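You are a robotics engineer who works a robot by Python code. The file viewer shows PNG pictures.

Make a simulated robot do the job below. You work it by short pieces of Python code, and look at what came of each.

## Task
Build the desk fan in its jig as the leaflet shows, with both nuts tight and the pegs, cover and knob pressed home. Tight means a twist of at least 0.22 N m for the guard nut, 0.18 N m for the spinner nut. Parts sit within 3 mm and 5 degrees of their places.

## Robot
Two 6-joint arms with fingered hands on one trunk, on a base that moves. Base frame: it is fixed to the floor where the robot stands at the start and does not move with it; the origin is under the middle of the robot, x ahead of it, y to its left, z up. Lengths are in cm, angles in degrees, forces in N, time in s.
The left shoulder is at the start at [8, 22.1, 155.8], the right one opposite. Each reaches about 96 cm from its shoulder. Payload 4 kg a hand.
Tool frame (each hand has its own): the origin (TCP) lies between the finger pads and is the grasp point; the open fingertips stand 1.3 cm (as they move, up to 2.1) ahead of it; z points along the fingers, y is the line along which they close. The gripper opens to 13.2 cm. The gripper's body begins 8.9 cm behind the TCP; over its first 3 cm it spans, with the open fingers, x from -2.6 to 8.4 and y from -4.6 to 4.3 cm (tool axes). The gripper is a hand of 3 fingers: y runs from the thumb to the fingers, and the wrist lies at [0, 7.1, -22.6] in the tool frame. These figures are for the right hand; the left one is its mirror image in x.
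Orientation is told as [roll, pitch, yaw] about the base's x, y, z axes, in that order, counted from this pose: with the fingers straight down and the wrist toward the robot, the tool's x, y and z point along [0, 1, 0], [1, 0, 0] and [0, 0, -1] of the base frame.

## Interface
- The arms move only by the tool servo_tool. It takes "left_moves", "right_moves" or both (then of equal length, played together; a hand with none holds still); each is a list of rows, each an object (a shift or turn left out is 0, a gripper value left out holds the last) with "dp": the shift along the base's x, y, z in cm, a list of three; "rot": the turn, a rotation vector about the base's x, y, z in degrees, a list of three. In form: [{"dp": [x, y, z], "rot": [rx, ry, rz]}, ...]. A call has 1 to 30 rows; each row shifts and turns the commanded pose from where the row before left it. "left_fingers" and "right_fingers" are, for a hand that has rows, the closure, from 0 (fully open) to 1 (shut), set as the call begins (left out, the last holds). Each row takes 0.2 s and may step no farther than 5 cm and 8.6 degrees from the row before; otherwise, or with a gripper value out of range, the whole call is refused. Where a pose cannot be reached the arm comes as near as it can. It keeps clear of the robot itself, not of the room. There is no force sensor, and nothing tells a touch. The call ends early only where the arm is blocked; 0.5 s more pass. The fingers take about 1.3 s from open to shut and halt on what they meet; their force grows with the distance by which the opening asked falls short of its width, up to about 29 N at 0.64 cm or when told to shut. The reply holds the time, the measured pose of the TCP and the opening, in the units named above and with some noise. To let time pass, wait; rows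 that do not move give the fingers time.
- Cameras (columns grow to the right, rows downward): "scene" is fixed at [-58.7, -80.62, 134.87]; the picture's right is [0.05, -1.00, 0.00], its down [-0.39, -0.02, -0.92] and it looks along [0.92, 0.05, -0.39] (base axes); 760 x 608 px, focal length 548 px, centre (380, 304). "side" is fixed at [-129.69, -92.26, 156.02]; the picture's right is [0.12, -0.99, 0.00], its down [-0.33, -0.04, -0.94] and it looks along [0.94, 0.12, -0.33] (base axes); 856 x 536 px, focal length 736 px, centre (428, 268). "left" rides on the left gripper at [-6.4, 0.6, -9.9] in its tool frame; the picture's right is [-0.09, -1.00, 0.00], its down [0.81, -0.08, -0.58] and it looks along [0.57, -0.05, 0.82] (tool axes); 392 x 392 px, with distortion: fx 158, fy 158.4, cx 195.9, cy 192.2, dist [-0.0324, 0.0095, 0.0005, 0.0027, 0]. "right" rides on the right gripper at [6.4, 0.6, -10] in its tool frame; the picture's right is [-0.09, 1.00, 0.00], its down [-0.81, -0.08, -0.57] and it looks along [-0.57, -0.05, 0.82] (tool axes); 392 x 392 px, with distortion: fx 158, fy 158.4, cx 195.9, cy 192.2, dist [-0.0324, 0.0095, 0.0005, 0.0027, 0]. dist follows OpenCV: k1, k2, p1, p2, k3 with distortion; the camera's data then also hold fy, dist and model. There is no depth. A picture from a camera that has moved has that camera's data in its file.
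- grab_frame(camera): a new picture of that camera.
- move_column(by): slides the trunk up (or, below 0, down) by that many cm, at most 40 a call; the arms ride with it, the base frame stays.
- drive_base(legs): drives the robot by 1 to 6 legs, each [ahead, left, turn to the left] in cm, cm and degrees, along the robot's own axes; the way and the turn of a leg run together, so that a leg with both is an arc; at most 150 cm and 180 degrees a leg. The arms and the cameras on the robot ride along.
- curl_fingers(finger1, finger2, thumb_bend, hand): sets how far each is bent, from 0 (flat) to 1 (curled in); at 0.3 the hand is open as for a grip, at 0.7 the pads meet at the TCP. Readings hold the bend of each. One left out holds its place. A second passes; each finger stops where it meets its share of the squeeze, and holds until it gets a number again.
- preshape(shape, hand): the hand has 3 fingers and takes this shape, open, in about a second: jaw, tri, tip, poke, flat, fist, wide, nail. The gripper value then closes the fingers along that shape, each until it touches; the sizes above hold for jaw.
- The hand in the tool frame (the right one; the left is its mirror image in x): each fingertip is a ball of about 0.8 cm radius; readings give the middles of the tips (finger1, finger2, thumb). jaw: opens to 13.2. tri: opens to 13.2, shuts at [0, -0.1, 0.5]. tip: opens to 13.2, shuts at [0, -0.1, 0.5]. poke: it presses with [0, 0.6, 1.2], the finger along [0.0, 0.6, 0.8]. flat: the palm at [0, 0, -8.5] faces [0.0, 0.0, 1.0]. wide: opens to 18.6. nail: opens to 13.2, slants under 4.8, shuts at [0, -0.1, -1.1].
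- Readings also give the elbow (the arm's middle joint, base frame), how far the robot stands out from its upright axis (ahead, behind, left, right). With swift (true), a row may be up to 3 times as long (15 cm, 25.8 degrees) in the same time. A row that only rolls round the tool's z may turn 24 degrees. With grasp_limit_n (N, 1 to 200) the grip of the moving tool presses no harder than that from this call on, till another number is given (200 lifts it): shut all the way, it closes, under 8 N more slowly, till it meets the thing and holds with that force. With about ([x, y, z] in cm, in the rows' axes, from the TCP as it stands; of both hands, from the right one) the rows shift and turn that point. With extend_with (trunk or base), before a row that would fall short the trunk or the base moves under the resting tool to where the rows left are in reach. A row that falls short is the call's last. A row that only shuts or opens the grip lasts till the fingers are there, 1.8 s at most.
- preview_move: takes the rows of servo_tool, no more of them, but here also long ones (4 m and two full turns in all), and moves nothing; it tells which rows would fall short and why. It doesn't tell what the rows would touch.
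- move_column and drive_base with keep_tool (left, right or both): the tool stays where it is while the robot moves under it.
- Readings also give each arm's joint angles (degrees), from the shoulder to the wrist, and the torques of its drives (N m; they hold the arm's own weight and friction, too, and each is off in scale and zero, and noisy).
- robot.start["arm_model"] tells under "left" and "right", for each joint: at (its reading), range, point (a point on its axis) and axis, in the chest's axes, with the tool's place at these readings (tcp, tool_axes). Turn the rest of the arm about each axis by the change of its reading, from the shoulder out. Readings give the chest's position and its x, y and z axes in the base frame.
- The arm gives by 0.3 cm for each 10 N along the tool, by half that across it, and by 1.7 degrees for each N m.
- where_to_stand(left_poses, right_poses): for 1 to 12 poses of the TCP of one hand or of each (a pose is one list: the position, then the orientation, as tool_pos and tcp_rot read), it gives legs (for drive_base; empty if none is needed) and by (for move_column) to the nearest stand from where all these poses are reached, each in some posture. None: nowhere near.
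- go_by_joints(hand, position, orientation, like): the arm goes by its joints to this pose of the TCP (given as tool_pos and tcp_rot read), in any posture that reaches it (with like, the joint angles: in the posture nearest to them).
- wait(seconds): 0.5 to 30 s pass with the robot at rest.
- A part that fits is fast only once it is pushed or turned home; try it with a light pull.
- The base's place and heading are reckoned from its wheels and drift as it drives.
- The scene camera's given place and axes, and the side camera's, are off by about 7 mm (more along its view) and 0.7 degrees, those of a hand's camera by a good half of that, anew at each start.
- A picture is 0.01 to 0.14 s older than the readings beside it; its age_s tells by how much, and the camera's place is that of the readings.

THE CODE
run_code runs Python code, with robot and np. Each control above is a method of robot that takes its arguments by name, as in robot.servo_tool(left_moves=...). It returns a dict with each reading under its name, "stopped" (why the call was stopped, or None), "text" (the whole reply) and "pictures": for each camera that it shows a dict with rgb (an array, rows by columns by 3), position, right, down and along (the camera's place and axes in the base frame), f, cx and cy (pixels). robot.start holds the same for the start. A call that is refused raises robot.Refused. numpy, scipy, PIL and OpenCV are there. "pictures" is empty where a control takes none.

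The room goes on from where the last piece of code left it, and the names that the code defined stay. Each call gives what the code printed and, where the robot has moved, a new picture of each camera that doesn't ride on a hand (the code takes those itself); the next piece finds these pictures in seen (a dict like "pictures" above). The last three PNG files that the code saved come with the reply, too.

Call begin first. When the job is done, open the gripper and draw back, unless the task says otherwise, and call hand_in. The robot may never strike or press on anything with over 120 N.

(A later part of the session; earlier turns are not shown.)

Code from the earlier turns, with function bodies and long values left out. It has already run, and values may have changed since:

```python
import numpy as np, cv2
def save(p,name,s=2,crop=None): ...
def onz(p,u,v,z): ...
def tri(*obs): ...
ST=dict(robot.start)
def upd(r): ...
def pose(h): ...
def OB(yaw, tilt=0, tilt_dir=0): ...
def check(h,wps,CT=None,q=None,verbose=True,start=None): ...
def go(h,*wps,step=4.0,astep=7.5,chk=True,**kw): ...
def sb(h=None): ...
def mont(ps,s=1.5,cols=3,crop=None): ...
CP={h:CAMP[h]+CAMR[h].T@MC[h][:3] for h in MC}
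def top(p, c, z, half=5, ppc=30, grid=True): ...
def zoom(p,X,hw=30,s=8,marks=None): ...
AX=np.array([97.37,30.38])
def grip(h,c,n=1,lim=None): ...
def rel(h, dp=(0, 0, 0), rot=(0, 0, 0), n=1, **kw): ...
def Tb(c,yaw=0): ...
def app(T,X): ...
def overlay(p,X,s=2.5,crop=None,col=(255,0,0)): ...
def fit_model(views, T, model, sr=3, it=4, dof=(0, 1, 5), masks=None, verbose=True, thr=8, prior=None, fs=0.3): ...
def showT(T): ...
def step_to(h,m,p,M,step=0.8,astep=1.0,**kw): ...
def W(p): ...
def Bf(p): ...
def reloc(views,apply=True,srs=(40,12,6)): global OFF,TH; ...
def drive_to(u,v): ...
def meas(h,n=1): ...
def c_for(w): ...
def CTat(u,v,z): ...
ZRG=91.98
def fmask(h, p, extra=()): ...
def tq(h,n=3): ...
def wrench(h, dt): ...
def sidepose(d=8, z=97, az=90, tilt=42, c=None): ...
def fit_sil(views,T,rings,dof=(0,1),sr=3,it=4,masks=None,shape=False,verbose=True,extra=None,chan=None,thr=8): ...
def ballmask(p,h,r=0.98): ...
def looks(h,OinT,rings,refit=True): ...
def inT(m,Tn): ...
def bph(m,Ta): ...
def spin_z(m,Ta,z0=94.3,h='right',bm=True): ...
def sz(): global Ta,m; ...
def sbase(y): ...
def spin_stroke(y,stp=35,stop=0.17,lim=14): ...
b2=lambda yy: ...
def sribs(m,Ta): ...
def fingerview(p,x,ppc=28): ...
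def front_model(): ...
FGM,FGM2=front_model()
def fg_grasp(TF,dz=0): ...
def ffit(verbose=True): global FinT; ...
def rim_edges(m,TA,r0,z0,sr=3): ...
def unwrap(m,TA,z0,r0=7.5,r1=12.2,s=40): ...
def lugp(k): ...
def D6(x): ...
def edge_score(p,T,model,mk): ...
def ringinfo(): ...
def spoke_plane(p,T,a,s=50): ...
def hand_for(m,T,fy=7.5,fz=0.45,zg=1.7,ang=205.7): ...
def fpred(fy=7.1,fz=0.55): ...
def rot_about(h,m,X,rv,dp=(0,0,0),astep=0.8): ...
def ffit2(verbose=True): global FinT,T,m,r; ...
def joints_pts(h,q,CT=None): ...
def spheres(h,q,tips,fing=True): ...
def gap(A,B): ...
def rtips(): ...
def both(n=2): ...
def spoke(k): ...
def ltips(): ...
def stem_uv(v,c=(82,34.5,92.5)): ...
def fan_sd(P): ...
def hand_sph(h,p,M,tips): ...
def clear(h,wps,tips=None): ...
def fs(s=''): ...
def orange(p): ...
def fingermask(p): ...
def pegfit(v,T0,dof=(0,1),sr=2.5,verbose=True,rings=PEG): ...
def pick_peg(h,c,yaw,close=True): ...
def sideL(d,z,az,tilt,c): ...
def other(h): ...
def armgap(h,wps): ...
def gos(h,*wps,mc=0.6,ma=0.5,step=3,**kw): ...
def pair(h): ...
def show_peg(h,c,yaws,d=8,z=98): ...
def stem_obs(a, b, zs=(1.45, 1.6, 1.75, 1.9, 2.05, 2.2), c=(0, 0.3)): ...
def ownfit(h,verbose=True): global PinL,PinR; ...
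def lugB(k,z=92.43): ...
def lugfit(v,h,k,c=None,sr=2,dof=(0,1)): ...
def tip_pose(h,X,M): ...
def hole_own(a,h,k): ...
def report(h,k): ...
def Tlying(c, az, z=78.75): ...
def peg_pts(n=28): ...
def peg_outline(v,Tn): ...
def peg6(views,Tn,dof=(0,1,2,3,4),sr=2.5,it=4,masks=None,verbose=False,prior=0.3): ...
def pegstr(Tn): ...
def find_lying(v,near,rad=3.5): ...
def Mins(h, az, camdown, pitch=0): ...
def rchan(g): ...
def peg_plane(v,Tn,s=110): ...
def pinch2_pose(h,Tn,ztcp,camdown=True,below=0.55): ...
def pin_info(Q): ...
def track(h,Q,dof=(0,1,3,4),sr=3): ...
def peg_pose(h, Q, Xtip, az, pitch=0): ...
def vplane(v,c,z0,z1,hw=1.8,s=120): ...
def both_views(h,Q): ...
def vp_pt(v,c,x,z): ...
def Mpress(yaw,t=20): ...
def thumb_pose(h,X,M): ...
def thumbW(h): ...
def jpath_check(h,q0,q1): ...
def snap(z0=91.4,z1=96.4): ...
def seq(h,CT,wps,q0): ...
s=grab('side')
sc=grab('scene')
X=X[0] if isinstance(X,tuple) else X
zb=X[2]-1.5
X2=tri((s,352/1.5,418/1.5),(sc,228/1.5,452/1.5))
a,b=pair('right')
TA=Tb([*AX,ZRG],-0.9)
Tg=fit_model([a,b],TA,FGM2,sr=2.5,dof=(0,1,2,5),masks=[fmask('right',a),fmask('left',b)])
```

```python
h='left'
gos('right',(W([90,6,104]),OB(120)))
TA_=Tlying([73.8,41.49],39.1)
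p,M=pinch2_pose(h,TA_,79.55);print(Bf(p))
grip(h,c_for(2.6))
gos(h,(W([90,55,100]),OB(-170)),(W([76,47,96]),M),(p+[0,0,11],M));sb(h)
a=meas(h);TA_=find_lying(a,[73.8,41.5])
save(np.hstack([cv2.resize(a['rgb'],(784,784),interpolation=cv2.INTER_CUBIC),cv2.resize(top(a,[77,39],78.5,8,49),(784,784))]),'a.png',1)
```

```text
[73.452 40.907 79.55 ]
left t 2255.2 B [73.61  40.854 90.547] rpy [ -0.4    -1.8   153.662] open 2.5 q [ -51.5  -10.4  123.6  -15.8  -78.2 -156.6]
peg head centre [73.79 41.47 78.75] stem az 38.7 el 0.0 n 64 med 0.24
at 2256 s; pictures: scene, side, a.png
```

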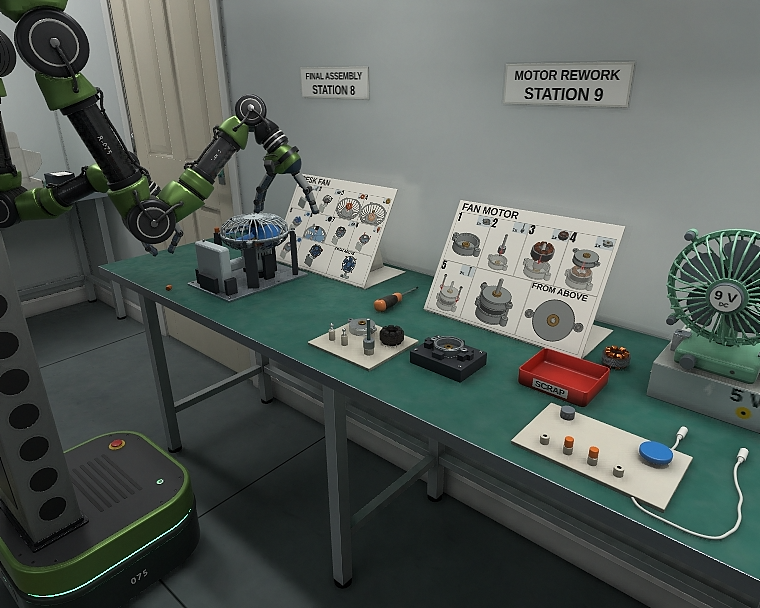

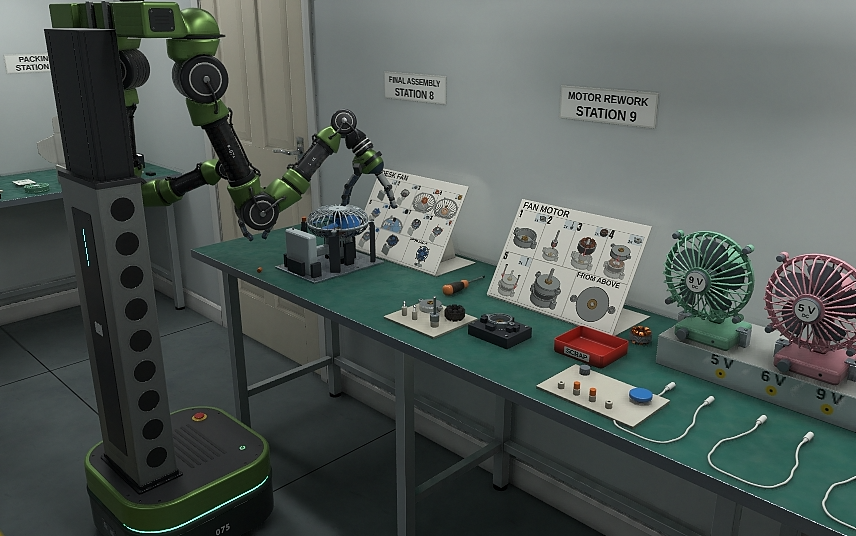

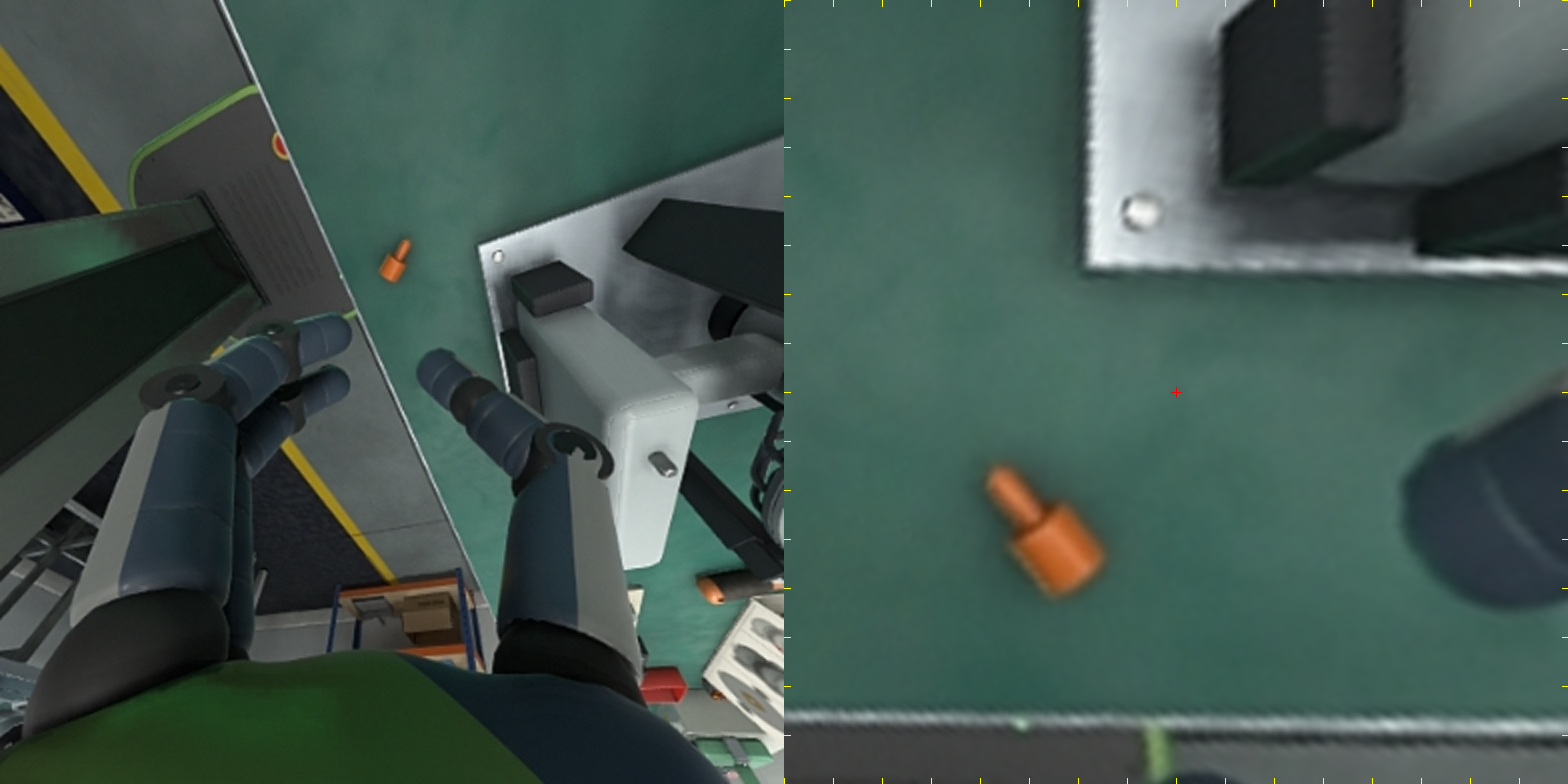

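```python
p,M=pinch2_pose(h,TA_,79.55);print('clear',clear(h,[(p,M)]))
gos(h,(p+[0,0,4.5],M),step=2);a=meas(h);TA_=peg6([a],TA_,dof=(0,2,4),sr=3,masks=[ballmask(a,h,0.85)],verbose=True)
p,M=pinch2_pose(h,TA_,79.55);step_to(h,a,p+[0,0,2.0],M);a=meas(h);TA_=peg6([a],TA_,dof=(0,2,4),sr=3,masks=[ballmask(a,h,0.85)],verbose=True)
i1=a
t0=tq(h)
p,M=pinch2_pose(h,TA_,79.55);step_to(h,a,p+[0,0,0.6],M,step=0.5);a=meas(h);TA_=peg6([a],TA_,dof=(0,2,4),sr=2,masks=[ballmask(a,h,0.85)],verbose=True)
print(pin_info(inT(a,TA_)),ST[h+'_fingertips'],wrench(h,tq(h)-t0));sb(h)
save(np.hstack([zoom(v,TA_[:3,3],50,8,app(TA_,peg_outline(v,TA_)[:,:3])) for v in(i1,a)]),'a.png',1)
```

```text
clear 0.8383955288373743
peg head centre [73.73 41.44 78.75] stem az 39.8 el 0.0 n 64 med 0.16
peg head centre [73.81 41.51 78.75] stem az 39.3 el 0.0 n 64 med 0.19
peg head centre [73.79 41.38 78.75] stem az 38.9 el 0.0 n 62 med 0.19
pinch pt [-0.55 -0.06  1.45] stem dir [-0.91 -0.42 -0.01] tip [-2.49 -0.98  1.42] [[-1.21, 2.1, 0.63], [1.24, 2.08, 0.57], [0.05, -2.12, 0.4]] [-0.15 -0.23 -0.58  0.  ]
left t 2264.0 B [73.461 40.858 80.267] rpy [  0.2    -1.4   154.062] open 2.5 q [ -51.6  -13.1  108.3  -18.   -60.5 -150.2]
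at 2264 s; pictures: scene, side, a.png
```

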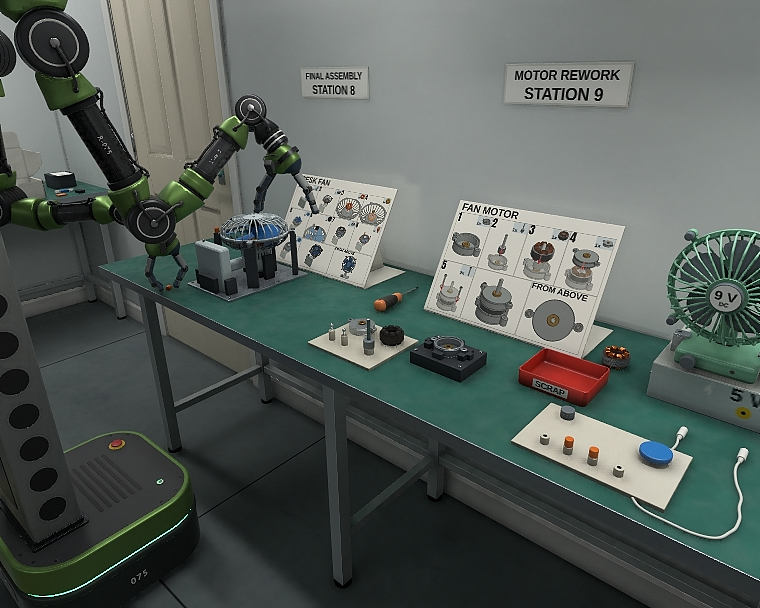

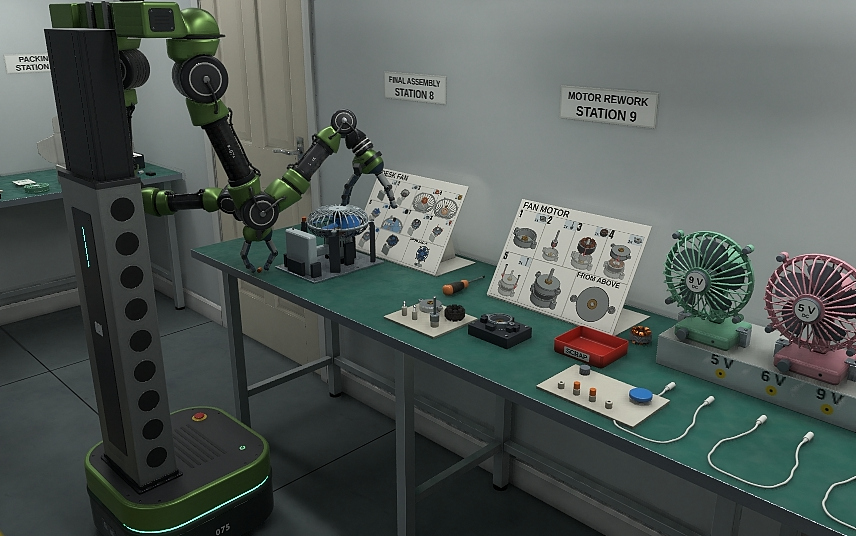

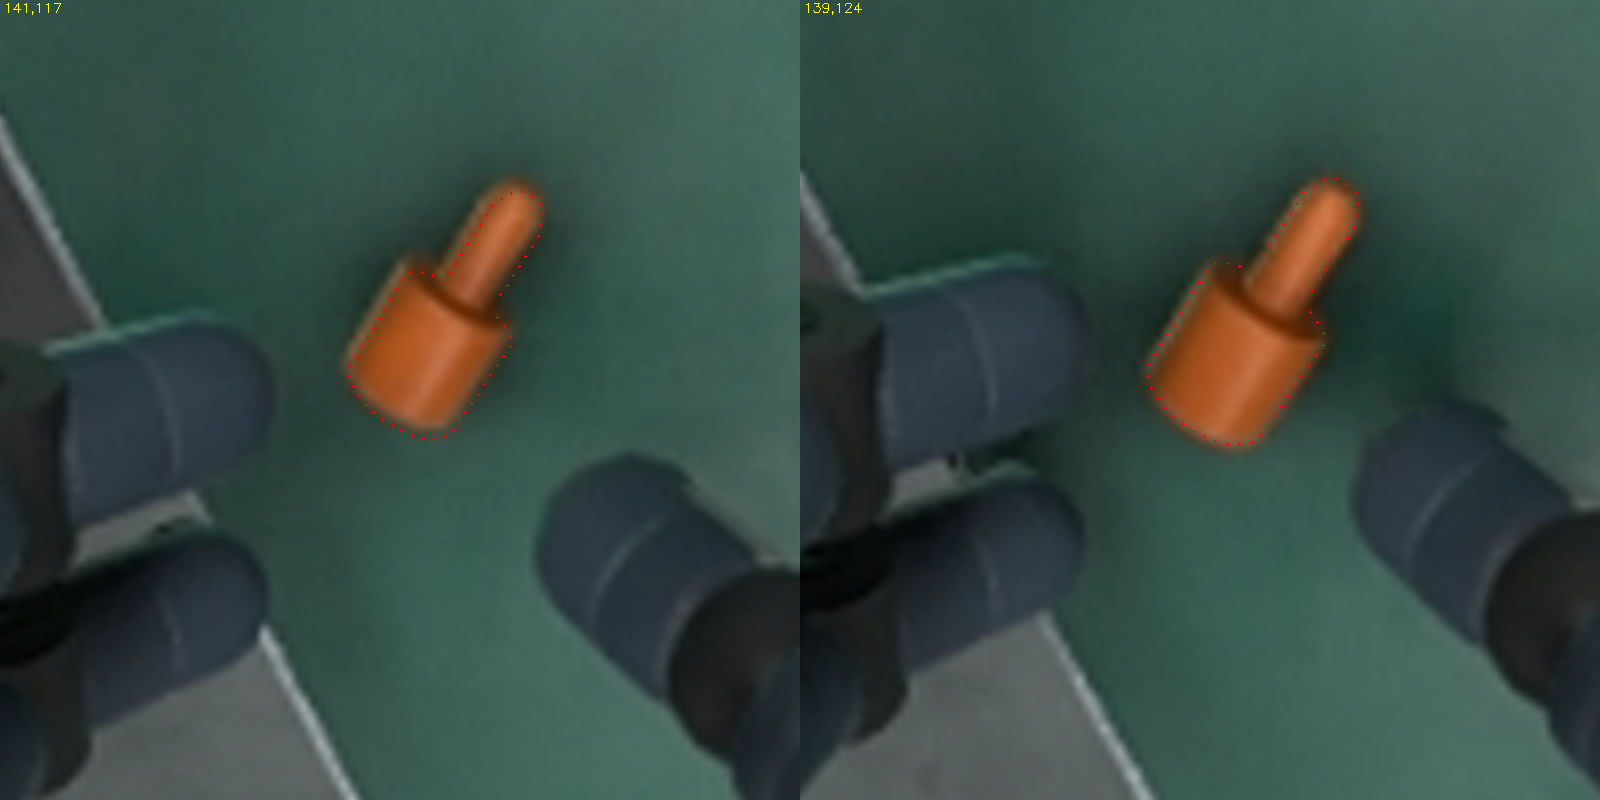

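```python
t0=tq(h)
for dz in (-0.35,-0.2,-0.12,-0.1,-0.1):
    rel(h,(0,0,dz));F=wrench(h,tq(h)-t0);print(Bf(pose(h)[0]).round(2),F,ST[h+'_fingertips'])
    if F[2]>1.5: break
a=meas(h);TA_=peg6([a],Tlying(Bf(app(TA_,np.array([[0,0,-0.635]]))[0]),39.2,78.88),dof=(0,2,4),sr=2,masks=[ballmask(a,h,0.85)],verbose=True)
print(pin_info(inT(a,TA_)))
save(zoom(a,TA_[:3,3],50,8,app(TA_,peg_outline(a,TA_)[:,:3])),'a.png',1)
```

```text
[73.44 40.85 79.75] [-0.07 -0.01  0.29  0.05] [[-1.21, 2.1, 0.63], [1.24, 2.08, 0.57], [0.05, -2.12, 0.4]]
[73.41 40.83 79.6 ] [-0.27  0.06  0.75 -0.03] [[-1.21, 2.1, 0.63], [1.24, 2.08, 0.57], [0.05, -2.12, 0.4]]
[73.35 40.85 79.56] [-0.38 -0.1   2.47  0.01] [[-1.21, 2.1, 0.63], [1.24, 2.08, 0.57], [0.05, -2.12, 0.4]]
peg head centre [73.75 41.49 78.88] stem az 39.1 el 0.0 n 61 med 0.2
pinch pt [-0.61  0.    0.67] stem dir [-0.91 -0.42 -0.01] tip [-2.56 -0.91  0.64]
at 2273 s; pictures: scene, side, a.png
```

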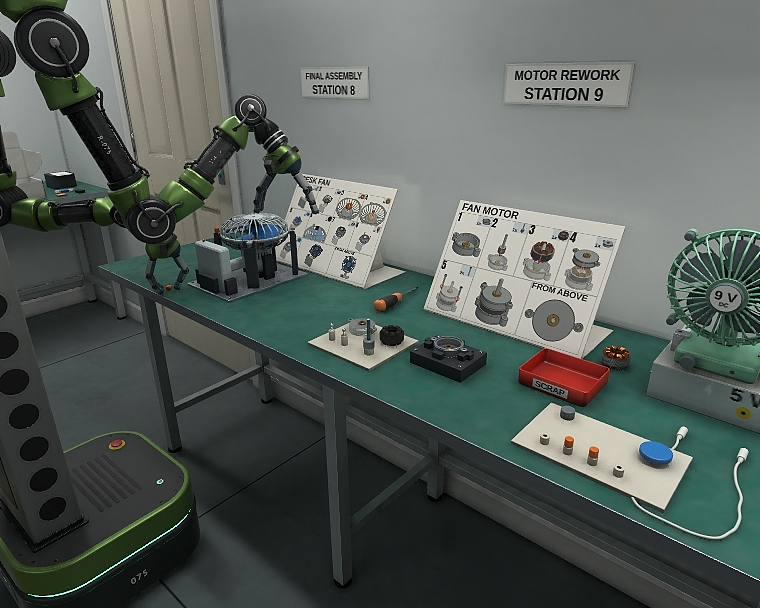

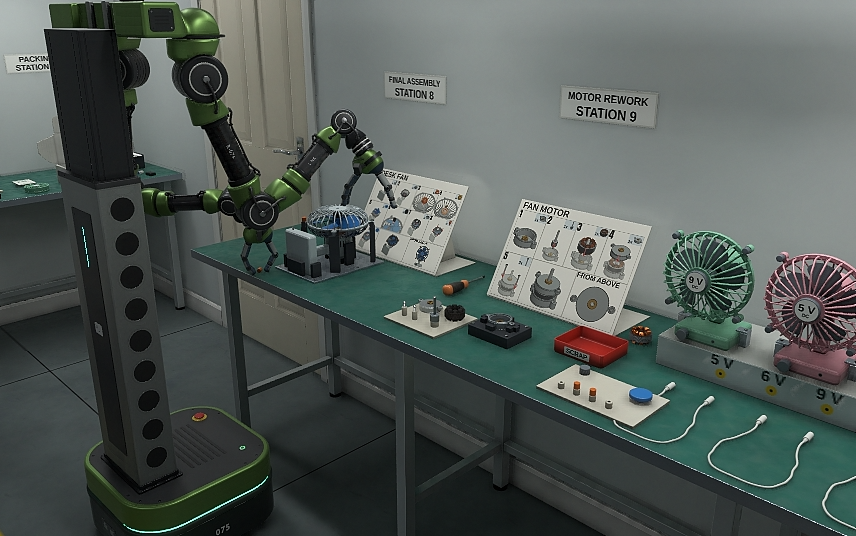

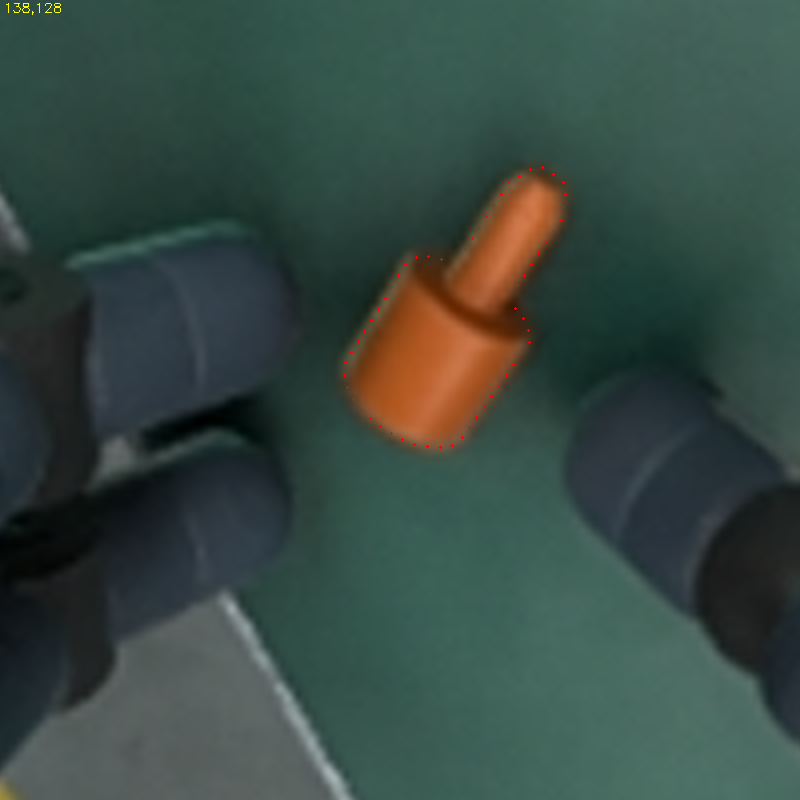

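```python
Q=inT(a,TA_)
grip(h,c_for(0.75),n=2,lim=8);a,Tn,Q=track(h,Q);i1=zoom(a,Tn[:3,3],50,8,app(Tn,peg_outline(a,Tn)[:,:3]))
rel(h,(0,0,0.8),n=2);a,Tn,Q=track(h,Q,dof=(0,1,2,3,4));i2=zoom(a,Tn[:3,3],50,8,app(Tn,peg_outline(a,Tn)[:,:3]));sb(h)
save(np.hstack([i1,i2]),'a.png',1)
```

```text
2274.8 pinch pt [-0.56 -0.11  0.76] stem dir [-0.89 -0.44 -0.16] tip [-2.47 -1.04  0.43] [[-1.23, 1.21, 0.51], [1.2, 0.84, 0.35], [0.0, -1.3, 0.32]]
2276.4 pinch pt [-0.64 -0.17  0.79] stem dir [-0.9  -0.39 -0.2 ] tip [-2.57 -1.02  0.37] [[-1.18, 1.21, 0.57], [1.22, 0.86, 0.55], [-0.01, -1.3, 0.53]]
left t 2276.4 B [73.322 40.805 80.307] rpy [  0.2    -1.4   154.062] open 0.52 q [ -51.7  -13.1  108.5  -18.1  -60.8 -150.2]
at 2276 s; pictures: scene, side, a.png
```

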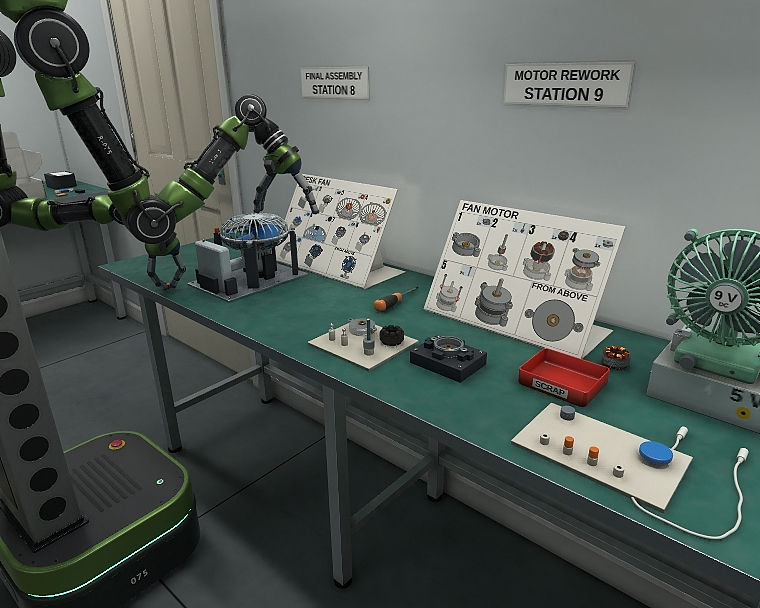

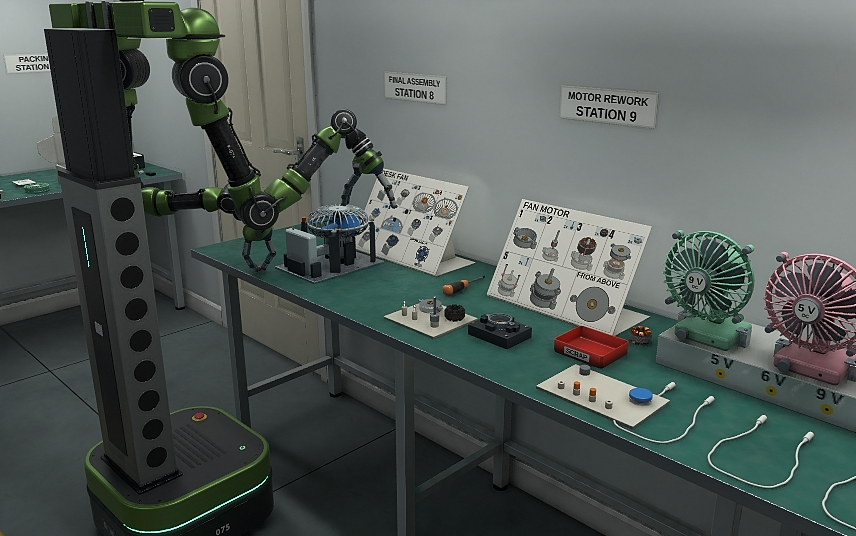

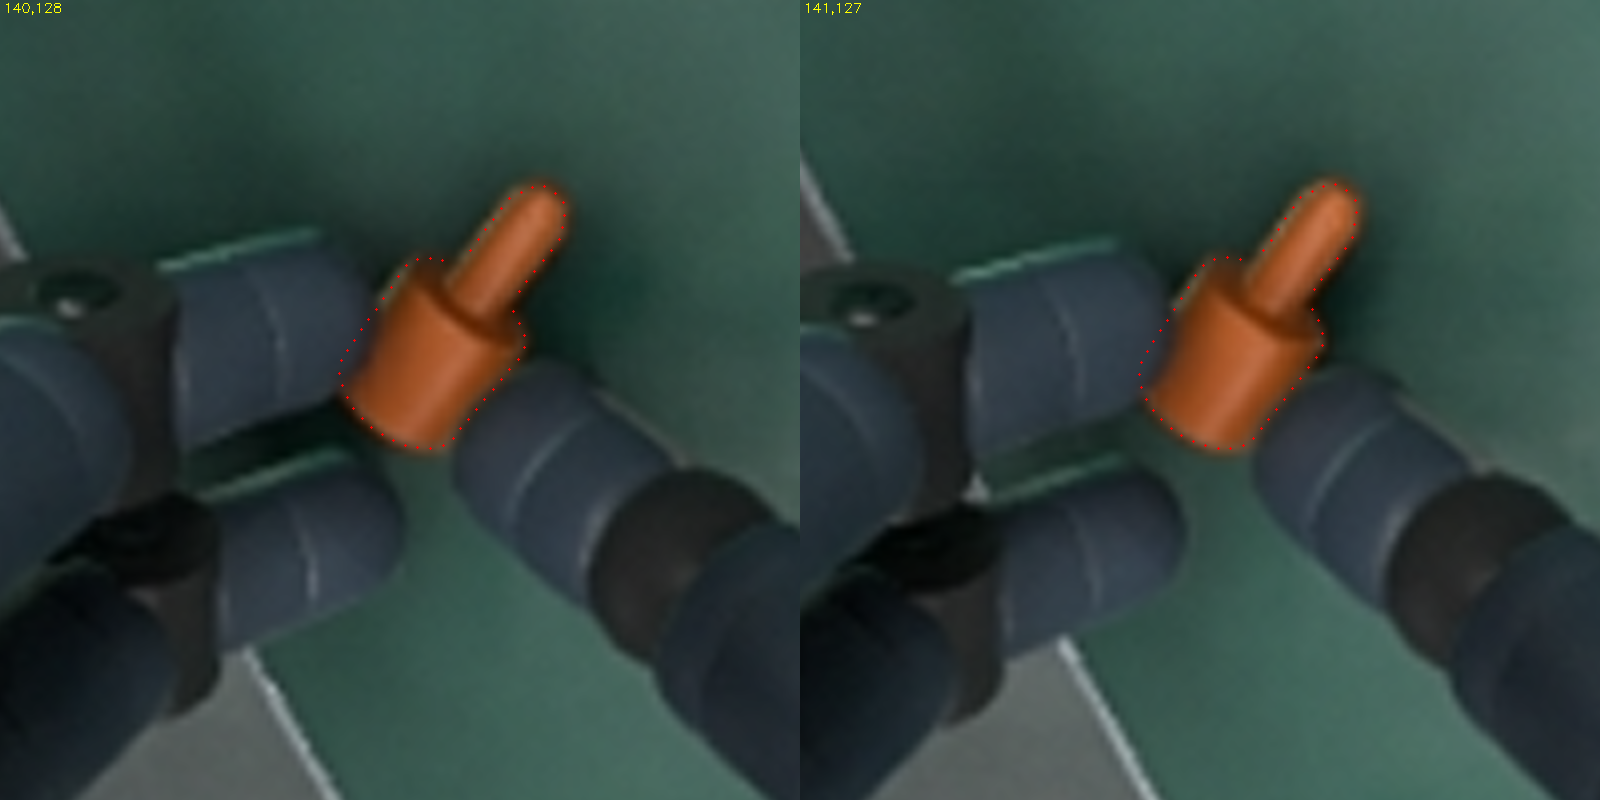

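```python
Q0=Q.copy()
Qn=np.eye(4);sd=np.array([-0.906,-0.425,0]);Qn[:3,2]=-sd;Qn[:3,1]=[0,0,1];Qn[:3,0]=np.cross(Qn[:3,1],Qn[:3,2]);Qn[:3,3]=np.array([-2.53,-0.98,0.9])-2.7*sd
q0=np.array(ST['left_joint angles'],float);tips=ST['left_fingertips']
for az in(-85,-95,-105,-115,-125,-136):
    p,M=peg_pose(h,Qn,W(lugB(0,92.0)),az);S=hand_sph(h,p,M,tips);d=fan_sd(S[:,:3])-S[:,3];print(az,d.min().round(2),S[d.argmin()].round(1))
for st in [(41,45,141),(44,45,141),(44,50,141),(44,55,141),(44,60,141),(44,55,136),(44,55,146),(44,66,141),(41,55,141)]:
    CT=CTat(*st);out=[]
    for az in(-95,-105,-115,-125):
        r2=seq('left',CT,[(W([90,55,100]),OB(-170)),(W([103,46,100]),Mins('left',az,True,40)),(W([107,43,98]),Mins('left',az,True,0)),peg_pose(h,Qn,W(lugB(0,92.0)),az)],q0)
        out.append((float(r2[0]),)+r2[1:3])
    print(st,out,r2[3][-1])
```

```text
-85 -0.34 [103.8  38.2  94.2   0.8]
-95 -0.12 [103.9  38.5  94.2   0.8]
-105 0.12 [104.   38.7  94.2   0.8]
-115 0.23 [106.6  37.8  94.1   0.8]
-125 0.23 [106.6  37.5  94.1   0.8]
-136 0.09 [107.5  37.6  93.9   0.9]
(41, 45, 141) [(0.0, 8, -50), (0.0, -6, -59), (2.14, -14, -65), (4.85, -14, -70)] [-5.0, 50.0, 0.0, 12.0, 79.0, -70.0, -185.0]
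(44, 45, 141) [(0.0, 12, -51), (0.0, 3, -60), (0.24, -15, -67), (2.91, -14, -72)] [-6.0, 49.0, 0.0, 12.0, 79.0, -72.0, -186.0]
(44, 50, 141) [(0.0, 13, -45), (0.0, 3, -55), (0.67, -14, -62), (3.36, -13, -68)] [-10.0, 49.0, 0.0, 12.0, 81.0, -68.0, -185.0]
(44, 55, 141) [(0.0, 12, -40), (0.0, 0, -50), (1.36, -14, -57), (4.08, -12, -63)] [-15.0, 50.0, 0.0, 12.0, 83.0, -63.0, -184.0]
(44, 60, 141) [(0.0, 9, -34), (0.0, -7, -45), (2.32, -13, -52), (5.04, -11, -58)] [-19.0, 51.0, 0.0, 12.0, 84.0, -58.0, -183.0]
(44, 55, 136) [(0.0, 11, -42), (0.0, 11, -52), (0.0, 2, -60), (1.96, -9, -66)] [-15.0, 53.0, 0.0, 12.0, 82.0, -66.0, -181.0]
(44, 55, 146) [(0.0, -9, -39), (1.25, -21, -49), (3.77, -17, -54), (6.37, -16, -60)] [-15.0, 47.0, 0.0, 12.0, 84.0, -60.0, -188.0]
(44, 66, 141) [(0.0, -1, -29), (1.23, -16, -39), (3.82, -12, -46), (6.53, -10, -52)] [-24.0, 51.0, 0.0, 12.0, 86.0, -52.0, -182.0]
(41, 55, 141) [(0.0, 5, -40), (0.56, -15, -50), (3.23, -12, -56), (5.98, -11, -61)] [-14.0, 51.0, 0.0, 12.0, 82.0, -61.0, -183.0]
at 2276 s; pictures: none, as the robot has not moved
```

```python
qr=np.array(ST['right_joint angles'],float)
def camB(hh,p,M): return Bf(p+M@CP[hh])
for st in [(44,50,136),(44,50,132),(45,48,134),(44,46,133),(44,50,129),(45,52,131)]:
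    CT=CTat(*st);out=[]
    for az in(-105,-110,-115):
        r2=seq('left',CT,[(W([90,55,95]),OB(-170)),(W([103,48,97]),Mins('left',az,True,40)),(W([107,43,97]),Mins('left',az,True,0)),peg_pose(h,Qn,W(lugB(0,92.0)),az)],q0)
        out.append((float(r2[0]),)+r2[1:3])
    o2=[]
    for (d,z,az,tilt) in[(12.5,100,0,54),(12,101,-15,54),(11,101,10,50),(10,101,30,50),(9,101,60,50)]:
        r3=seq('right',CT,[(W([90,10,100]),OB(120)),sidepose(d,z,az,tilt,lugB(0))],qr);o2.append((float(r3[0]),r3[1]))
    print(st,out,o2)
for (d,z,az,tilt) in[(12.5,100,0,54),(12,101,-15,54),(11,101,10,50),(10,101,30,50),(9,101,60,50)]: print(camB('right',*sidepose(d,z,az,tilt,lugB(0))).round(1))
print(camB('left',*peg_pose(h,Qn,W(lugB(0,92.0)),-110)))
```

```text
(44, 50, 136) [(0.0, 16, -57), (0.0, 11, -61), (0.0, 5, -65)] [(0.0, 7), (0.0, 2), (0.0, 7), (0.0, 9), (0.0, 11)]
(44, 50, 132) [(0.0, 13, -59), (0.0, 13, -64), (0.0, 13, -68)] [(0.0, 4), (0.0, 0), (0.0, 4), (0.0, 5), (0.0, 5)]
(45, 48, 134) [(0.0, 16, -61), (0.0, 16, -65), (0.0, 12, -69)] [(0.0, 4), (0.0, -2), (0.0, 4), (0.0, 5), (0.0, 7)]
(44, 46, 133) [(0.0, 15, -63), (0.0, 15, -67), (0.0, 12, -71)] [(0.0, 4), (0.0, -3), (0.0, 4), (0.0, 4), (0.0, 4)]
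(44, 50, 129) [(0.0, 8, -61), (0.0, 8, -65), (0.0, 8, -69)] [(0.0, 0), (0.0, -1), (0.0, 0), (0.0, 0), (0.0, 0)]
(45, 52, 131) [(0.0, 10, -58), (0.0, 10, -62), (0.0, 10, -66)] [(0.0, 1), (0.0, 1), (0.0, 1), (0.0, 3), (0.0, 4)]
[ 81.1  38.3 100.8]
[ 82.5  44.4 101.8]
[ 83.   34.3 102.6]
[ 86.5  27.5 102.6]
[ 94.8  20.4 102.6]
[106.369  49.382  88.931]
at 2276 s; pictures: none, as the robot has not moved
```

```python
p,M=pose(h)
gos(h,(W([74.5,44,82]),M),(W([80,51,83]),M),(W([84,54,88]),OB(-190)),step=2.5,mc=0.3)
a,Tn,Q=track(h,Q);i1=zoom(a,Tn[:3,3],50,8,app(Tn,peg_outline(a,Tn)[:,:3]))
grip('right',0.8)
drive_to(44,50)
upd(robot.move_column(by=float(136-ST['chest position'][2])));print(ST['chest position']);sb()
a,Tn,Q=track(h,Q);i2=zoom(a,Tn[:3,3],50,8,app(Tn,peg_outline(a,Tn)[:,:3]))
save(np.hstack([i1,i2]),'a.png',1)
```

```text
NOT MOVED: ik err 0.00 margin -6.1
Traceback (most recent call last):
  File "code193", line 2, in <module>
    gos(h,(W([74.5,44,82]),M),(W([80,51,83]),M),(W([84,54,88]),OB(-190)),step=2.5,mc=0.3)
    ~~~^^^^^^^^^^^^^^^^^^^^^^^^^^^^^^^^^^^^^^^^^^^^^^^^^^^^^^^^^^^^^^^^^^^^^^^^^^^^^^^^^^
  File "code147", line 14, in gos
    return go(h,*wps,step=step,**kw)
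  File "code13", line 6, in go
    if e>0.3 or m<1.0: print('NOT MOVED: ik err %.2f margin %.1f'%(e,m));raise RuntimeError('unreachable')
                                                                         ^^^^^^^^^^^^^^^^^^^^^^^^^^^^^^^^^
RuntimeError: unreachable
at 2276 s; pictures: none, as the robot has not moved
```

```python
p,M=pose(h)
print(check(h,[(W([74.5,44,82]),M),(W([80,51,83]),M),(W([84,54,88]),OB(-190))]))
print(check(h,[(W([74.5,44,82]),OB(-200)),(W([80,50,84]),OB(-180)),(W([86,53,90]),OB(-165))]))
print(robot.start['arm_model']['left'].keys() if hasattr(robot.start['arm_model']['left'],'keys') else robot.start['arm_model']['left'])
```

```text
[ -46.  -15.    0.  113.  -14.  -62. -158.] 0.0 14
[ -28.  -15.    0.  114.   -1.  -61. -178.] 0.0 -6
[ -23.  -10.    0.  118.   -9.  -69. -167.] 0.0 5
(np.float64(3.9421898909794995e-13), np.float64(-6.106947102251496))
[ -47.  -15.    0.  113.  -19.  -62. -149.] 0.0 23
[ -35.  -13.    0.  114.  -24.  -69. -142.] 0.0 30
[ -28.   -4.    0.  116.  -26.  -81. -140.] 0.0 31
(np.float64(7.676342441329958e-14), np.float64(22.350848300676518))
dict_keys(['at', 'range', 'point', 'axis', 'slides', 'tcp', 'tool_axes'])
at 2276 s; pictures: none, as the robot has not moved
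```

```python
gos(h,(W([74.5,44,82]),OB(-200)),(W([80,50,84]),OB(-180)),(W([86,53,90]),OB(-165)),step=2.5,mc=0.3,astep=6)
a,Tn,Q=track(h,Q);i1=zoom(a,Tn[:3,3],50,8,app(Tn,peg_outline(a,Tn)[:,:3]))
grip('right',0.8)
drive_to(44,50)
upd(robot.move_column(by=float(136-ST['chest position'][2])));print(ST['chest position']);sb()
a,Tn,Q=track(h,Q);i2=zoom(a,Tn[:3,3],50,8,app(Tn,peg_outline(a,Tn)[:,:3]))
save(np.hstack([i1,i2]),'a.png',1)
```

```text
2279.8 pinch pt [-0.62 -0.21  0.79] stem dir [-0.91 -0.39 -0.15] tip [-2.58 -1.05  0.48] [[-1.22, 1.09, 0.64], [1.16, 1.01, 0.47], [-0.08, -1.33, 0.39]]
(array([44.006, 50.032]), np.float64(-0.337671573303588))
[67.24, 11.26, 136.5]
left t 2285.5 B [89.086 58.051 84.767] rpy [  -0.3      0.3   -165.038] open 0.72 q [ -27.8   -4.6  115.8  -26.6  -80.6 -140.1]
right t 2285.5 B [92.935 11.053 99.167] rpy [ -0.1    -0.2   119.662] open 2.56 q [  16.    12.5  122.1  -27.1 -102.3 -149.3]
2286.0 pinch pt [-0.63 -0.2   0.82] stem dir [-0.9  -0.39 -0.18] tip [-2.58 -1.04  0.43] [[-1.22, 1.09, 0.64], [1.16, 1.01, 0.47], [-0.08, -1.33, 0.39]]
at 2286 s; pictures: scene, side, a.png
```

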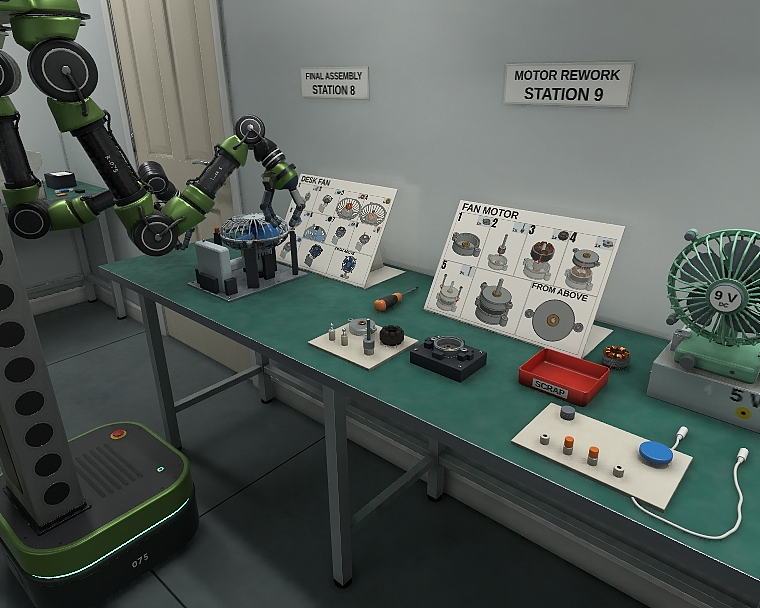

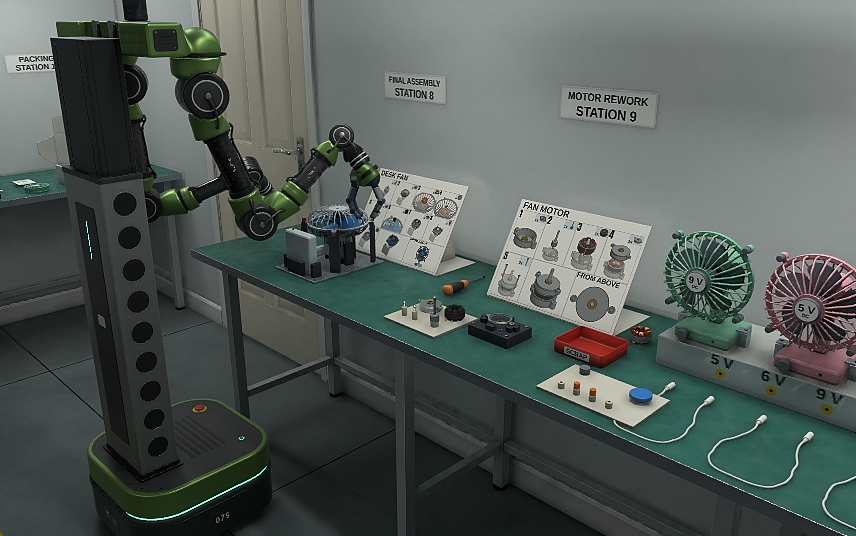

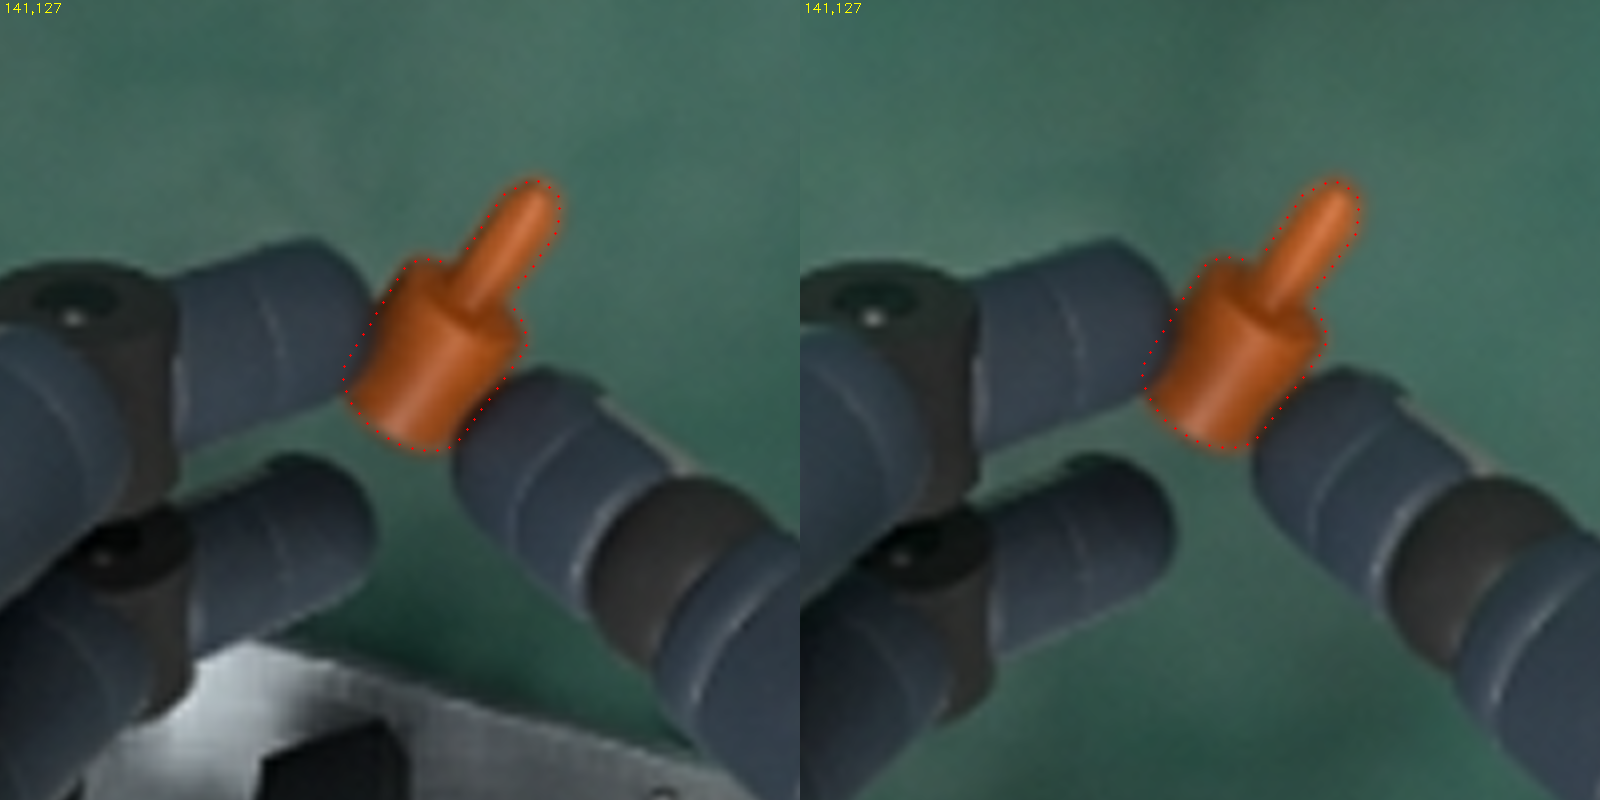

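```python
k=0
b=meas('right');reloc([b],srs=(20,8,5));TA=Tb([*AX,ZRG],-0.9)
Qn[:3,3]=np.array([-2.57,-1.0,0.75])-2.7*sd
VP=sidepose(11,101,10,50,lugB(0))
print(check('right',[(W([93,16,102]),OB(115)),VP]),clear('right',[(W([93,16,102]),OB(115)),VP]))
wl=[(W([92,55,95]),OB(-168)),(W([103,48,97]),Mins('left',-110,True,40)),peg_pose(h,Qn,W(lugB(0,95)+[1.5,3.5,0]),-110)]
print(check(h,wl),clear(h,wl))
gos(h,*wl,step=3,astep=6);sb(h)
gos('right',(W([93,16,102]),OB(115)),VP)
a,b=pair(h);save(mont([a,b],s=2,cols=2),'a.png',1)
```

```text
reloc n [56] med 0.05 axis shift [-0.024  0.005  0.039] dTH 0.07
[   8.   15.    0.  124.  -35. -110. -144.] 0.0 5
[-27. -11.   0. 135. -53. -85. -74.] 0.0 12
(np.float64(5.416500841258517e-14), np.float64(4.7203314448608324)) 2.379843718344965
[ -29.    7.    0.  120.  -25.  -95. -148.] 0.0 20
[  -8.   23.    0.   91.   32.  -81. -146.] 0.0 26
[  -6.   33.    0.   52.   75.  -66. -158.] 0.0 14
(np.float64(3.333399695600516e-13), np.float64(13.935377392414921)) 3.6977899136299497
left t 2291.1 B [107.171  42.077  97.877] rpy [ 90.1   -25.7   160.193] open 0.68 q [  -6.4   31.6   55.9   73.7  -66.4 -155.6]
at 2295 s; pictures: scene, side, a.png
```

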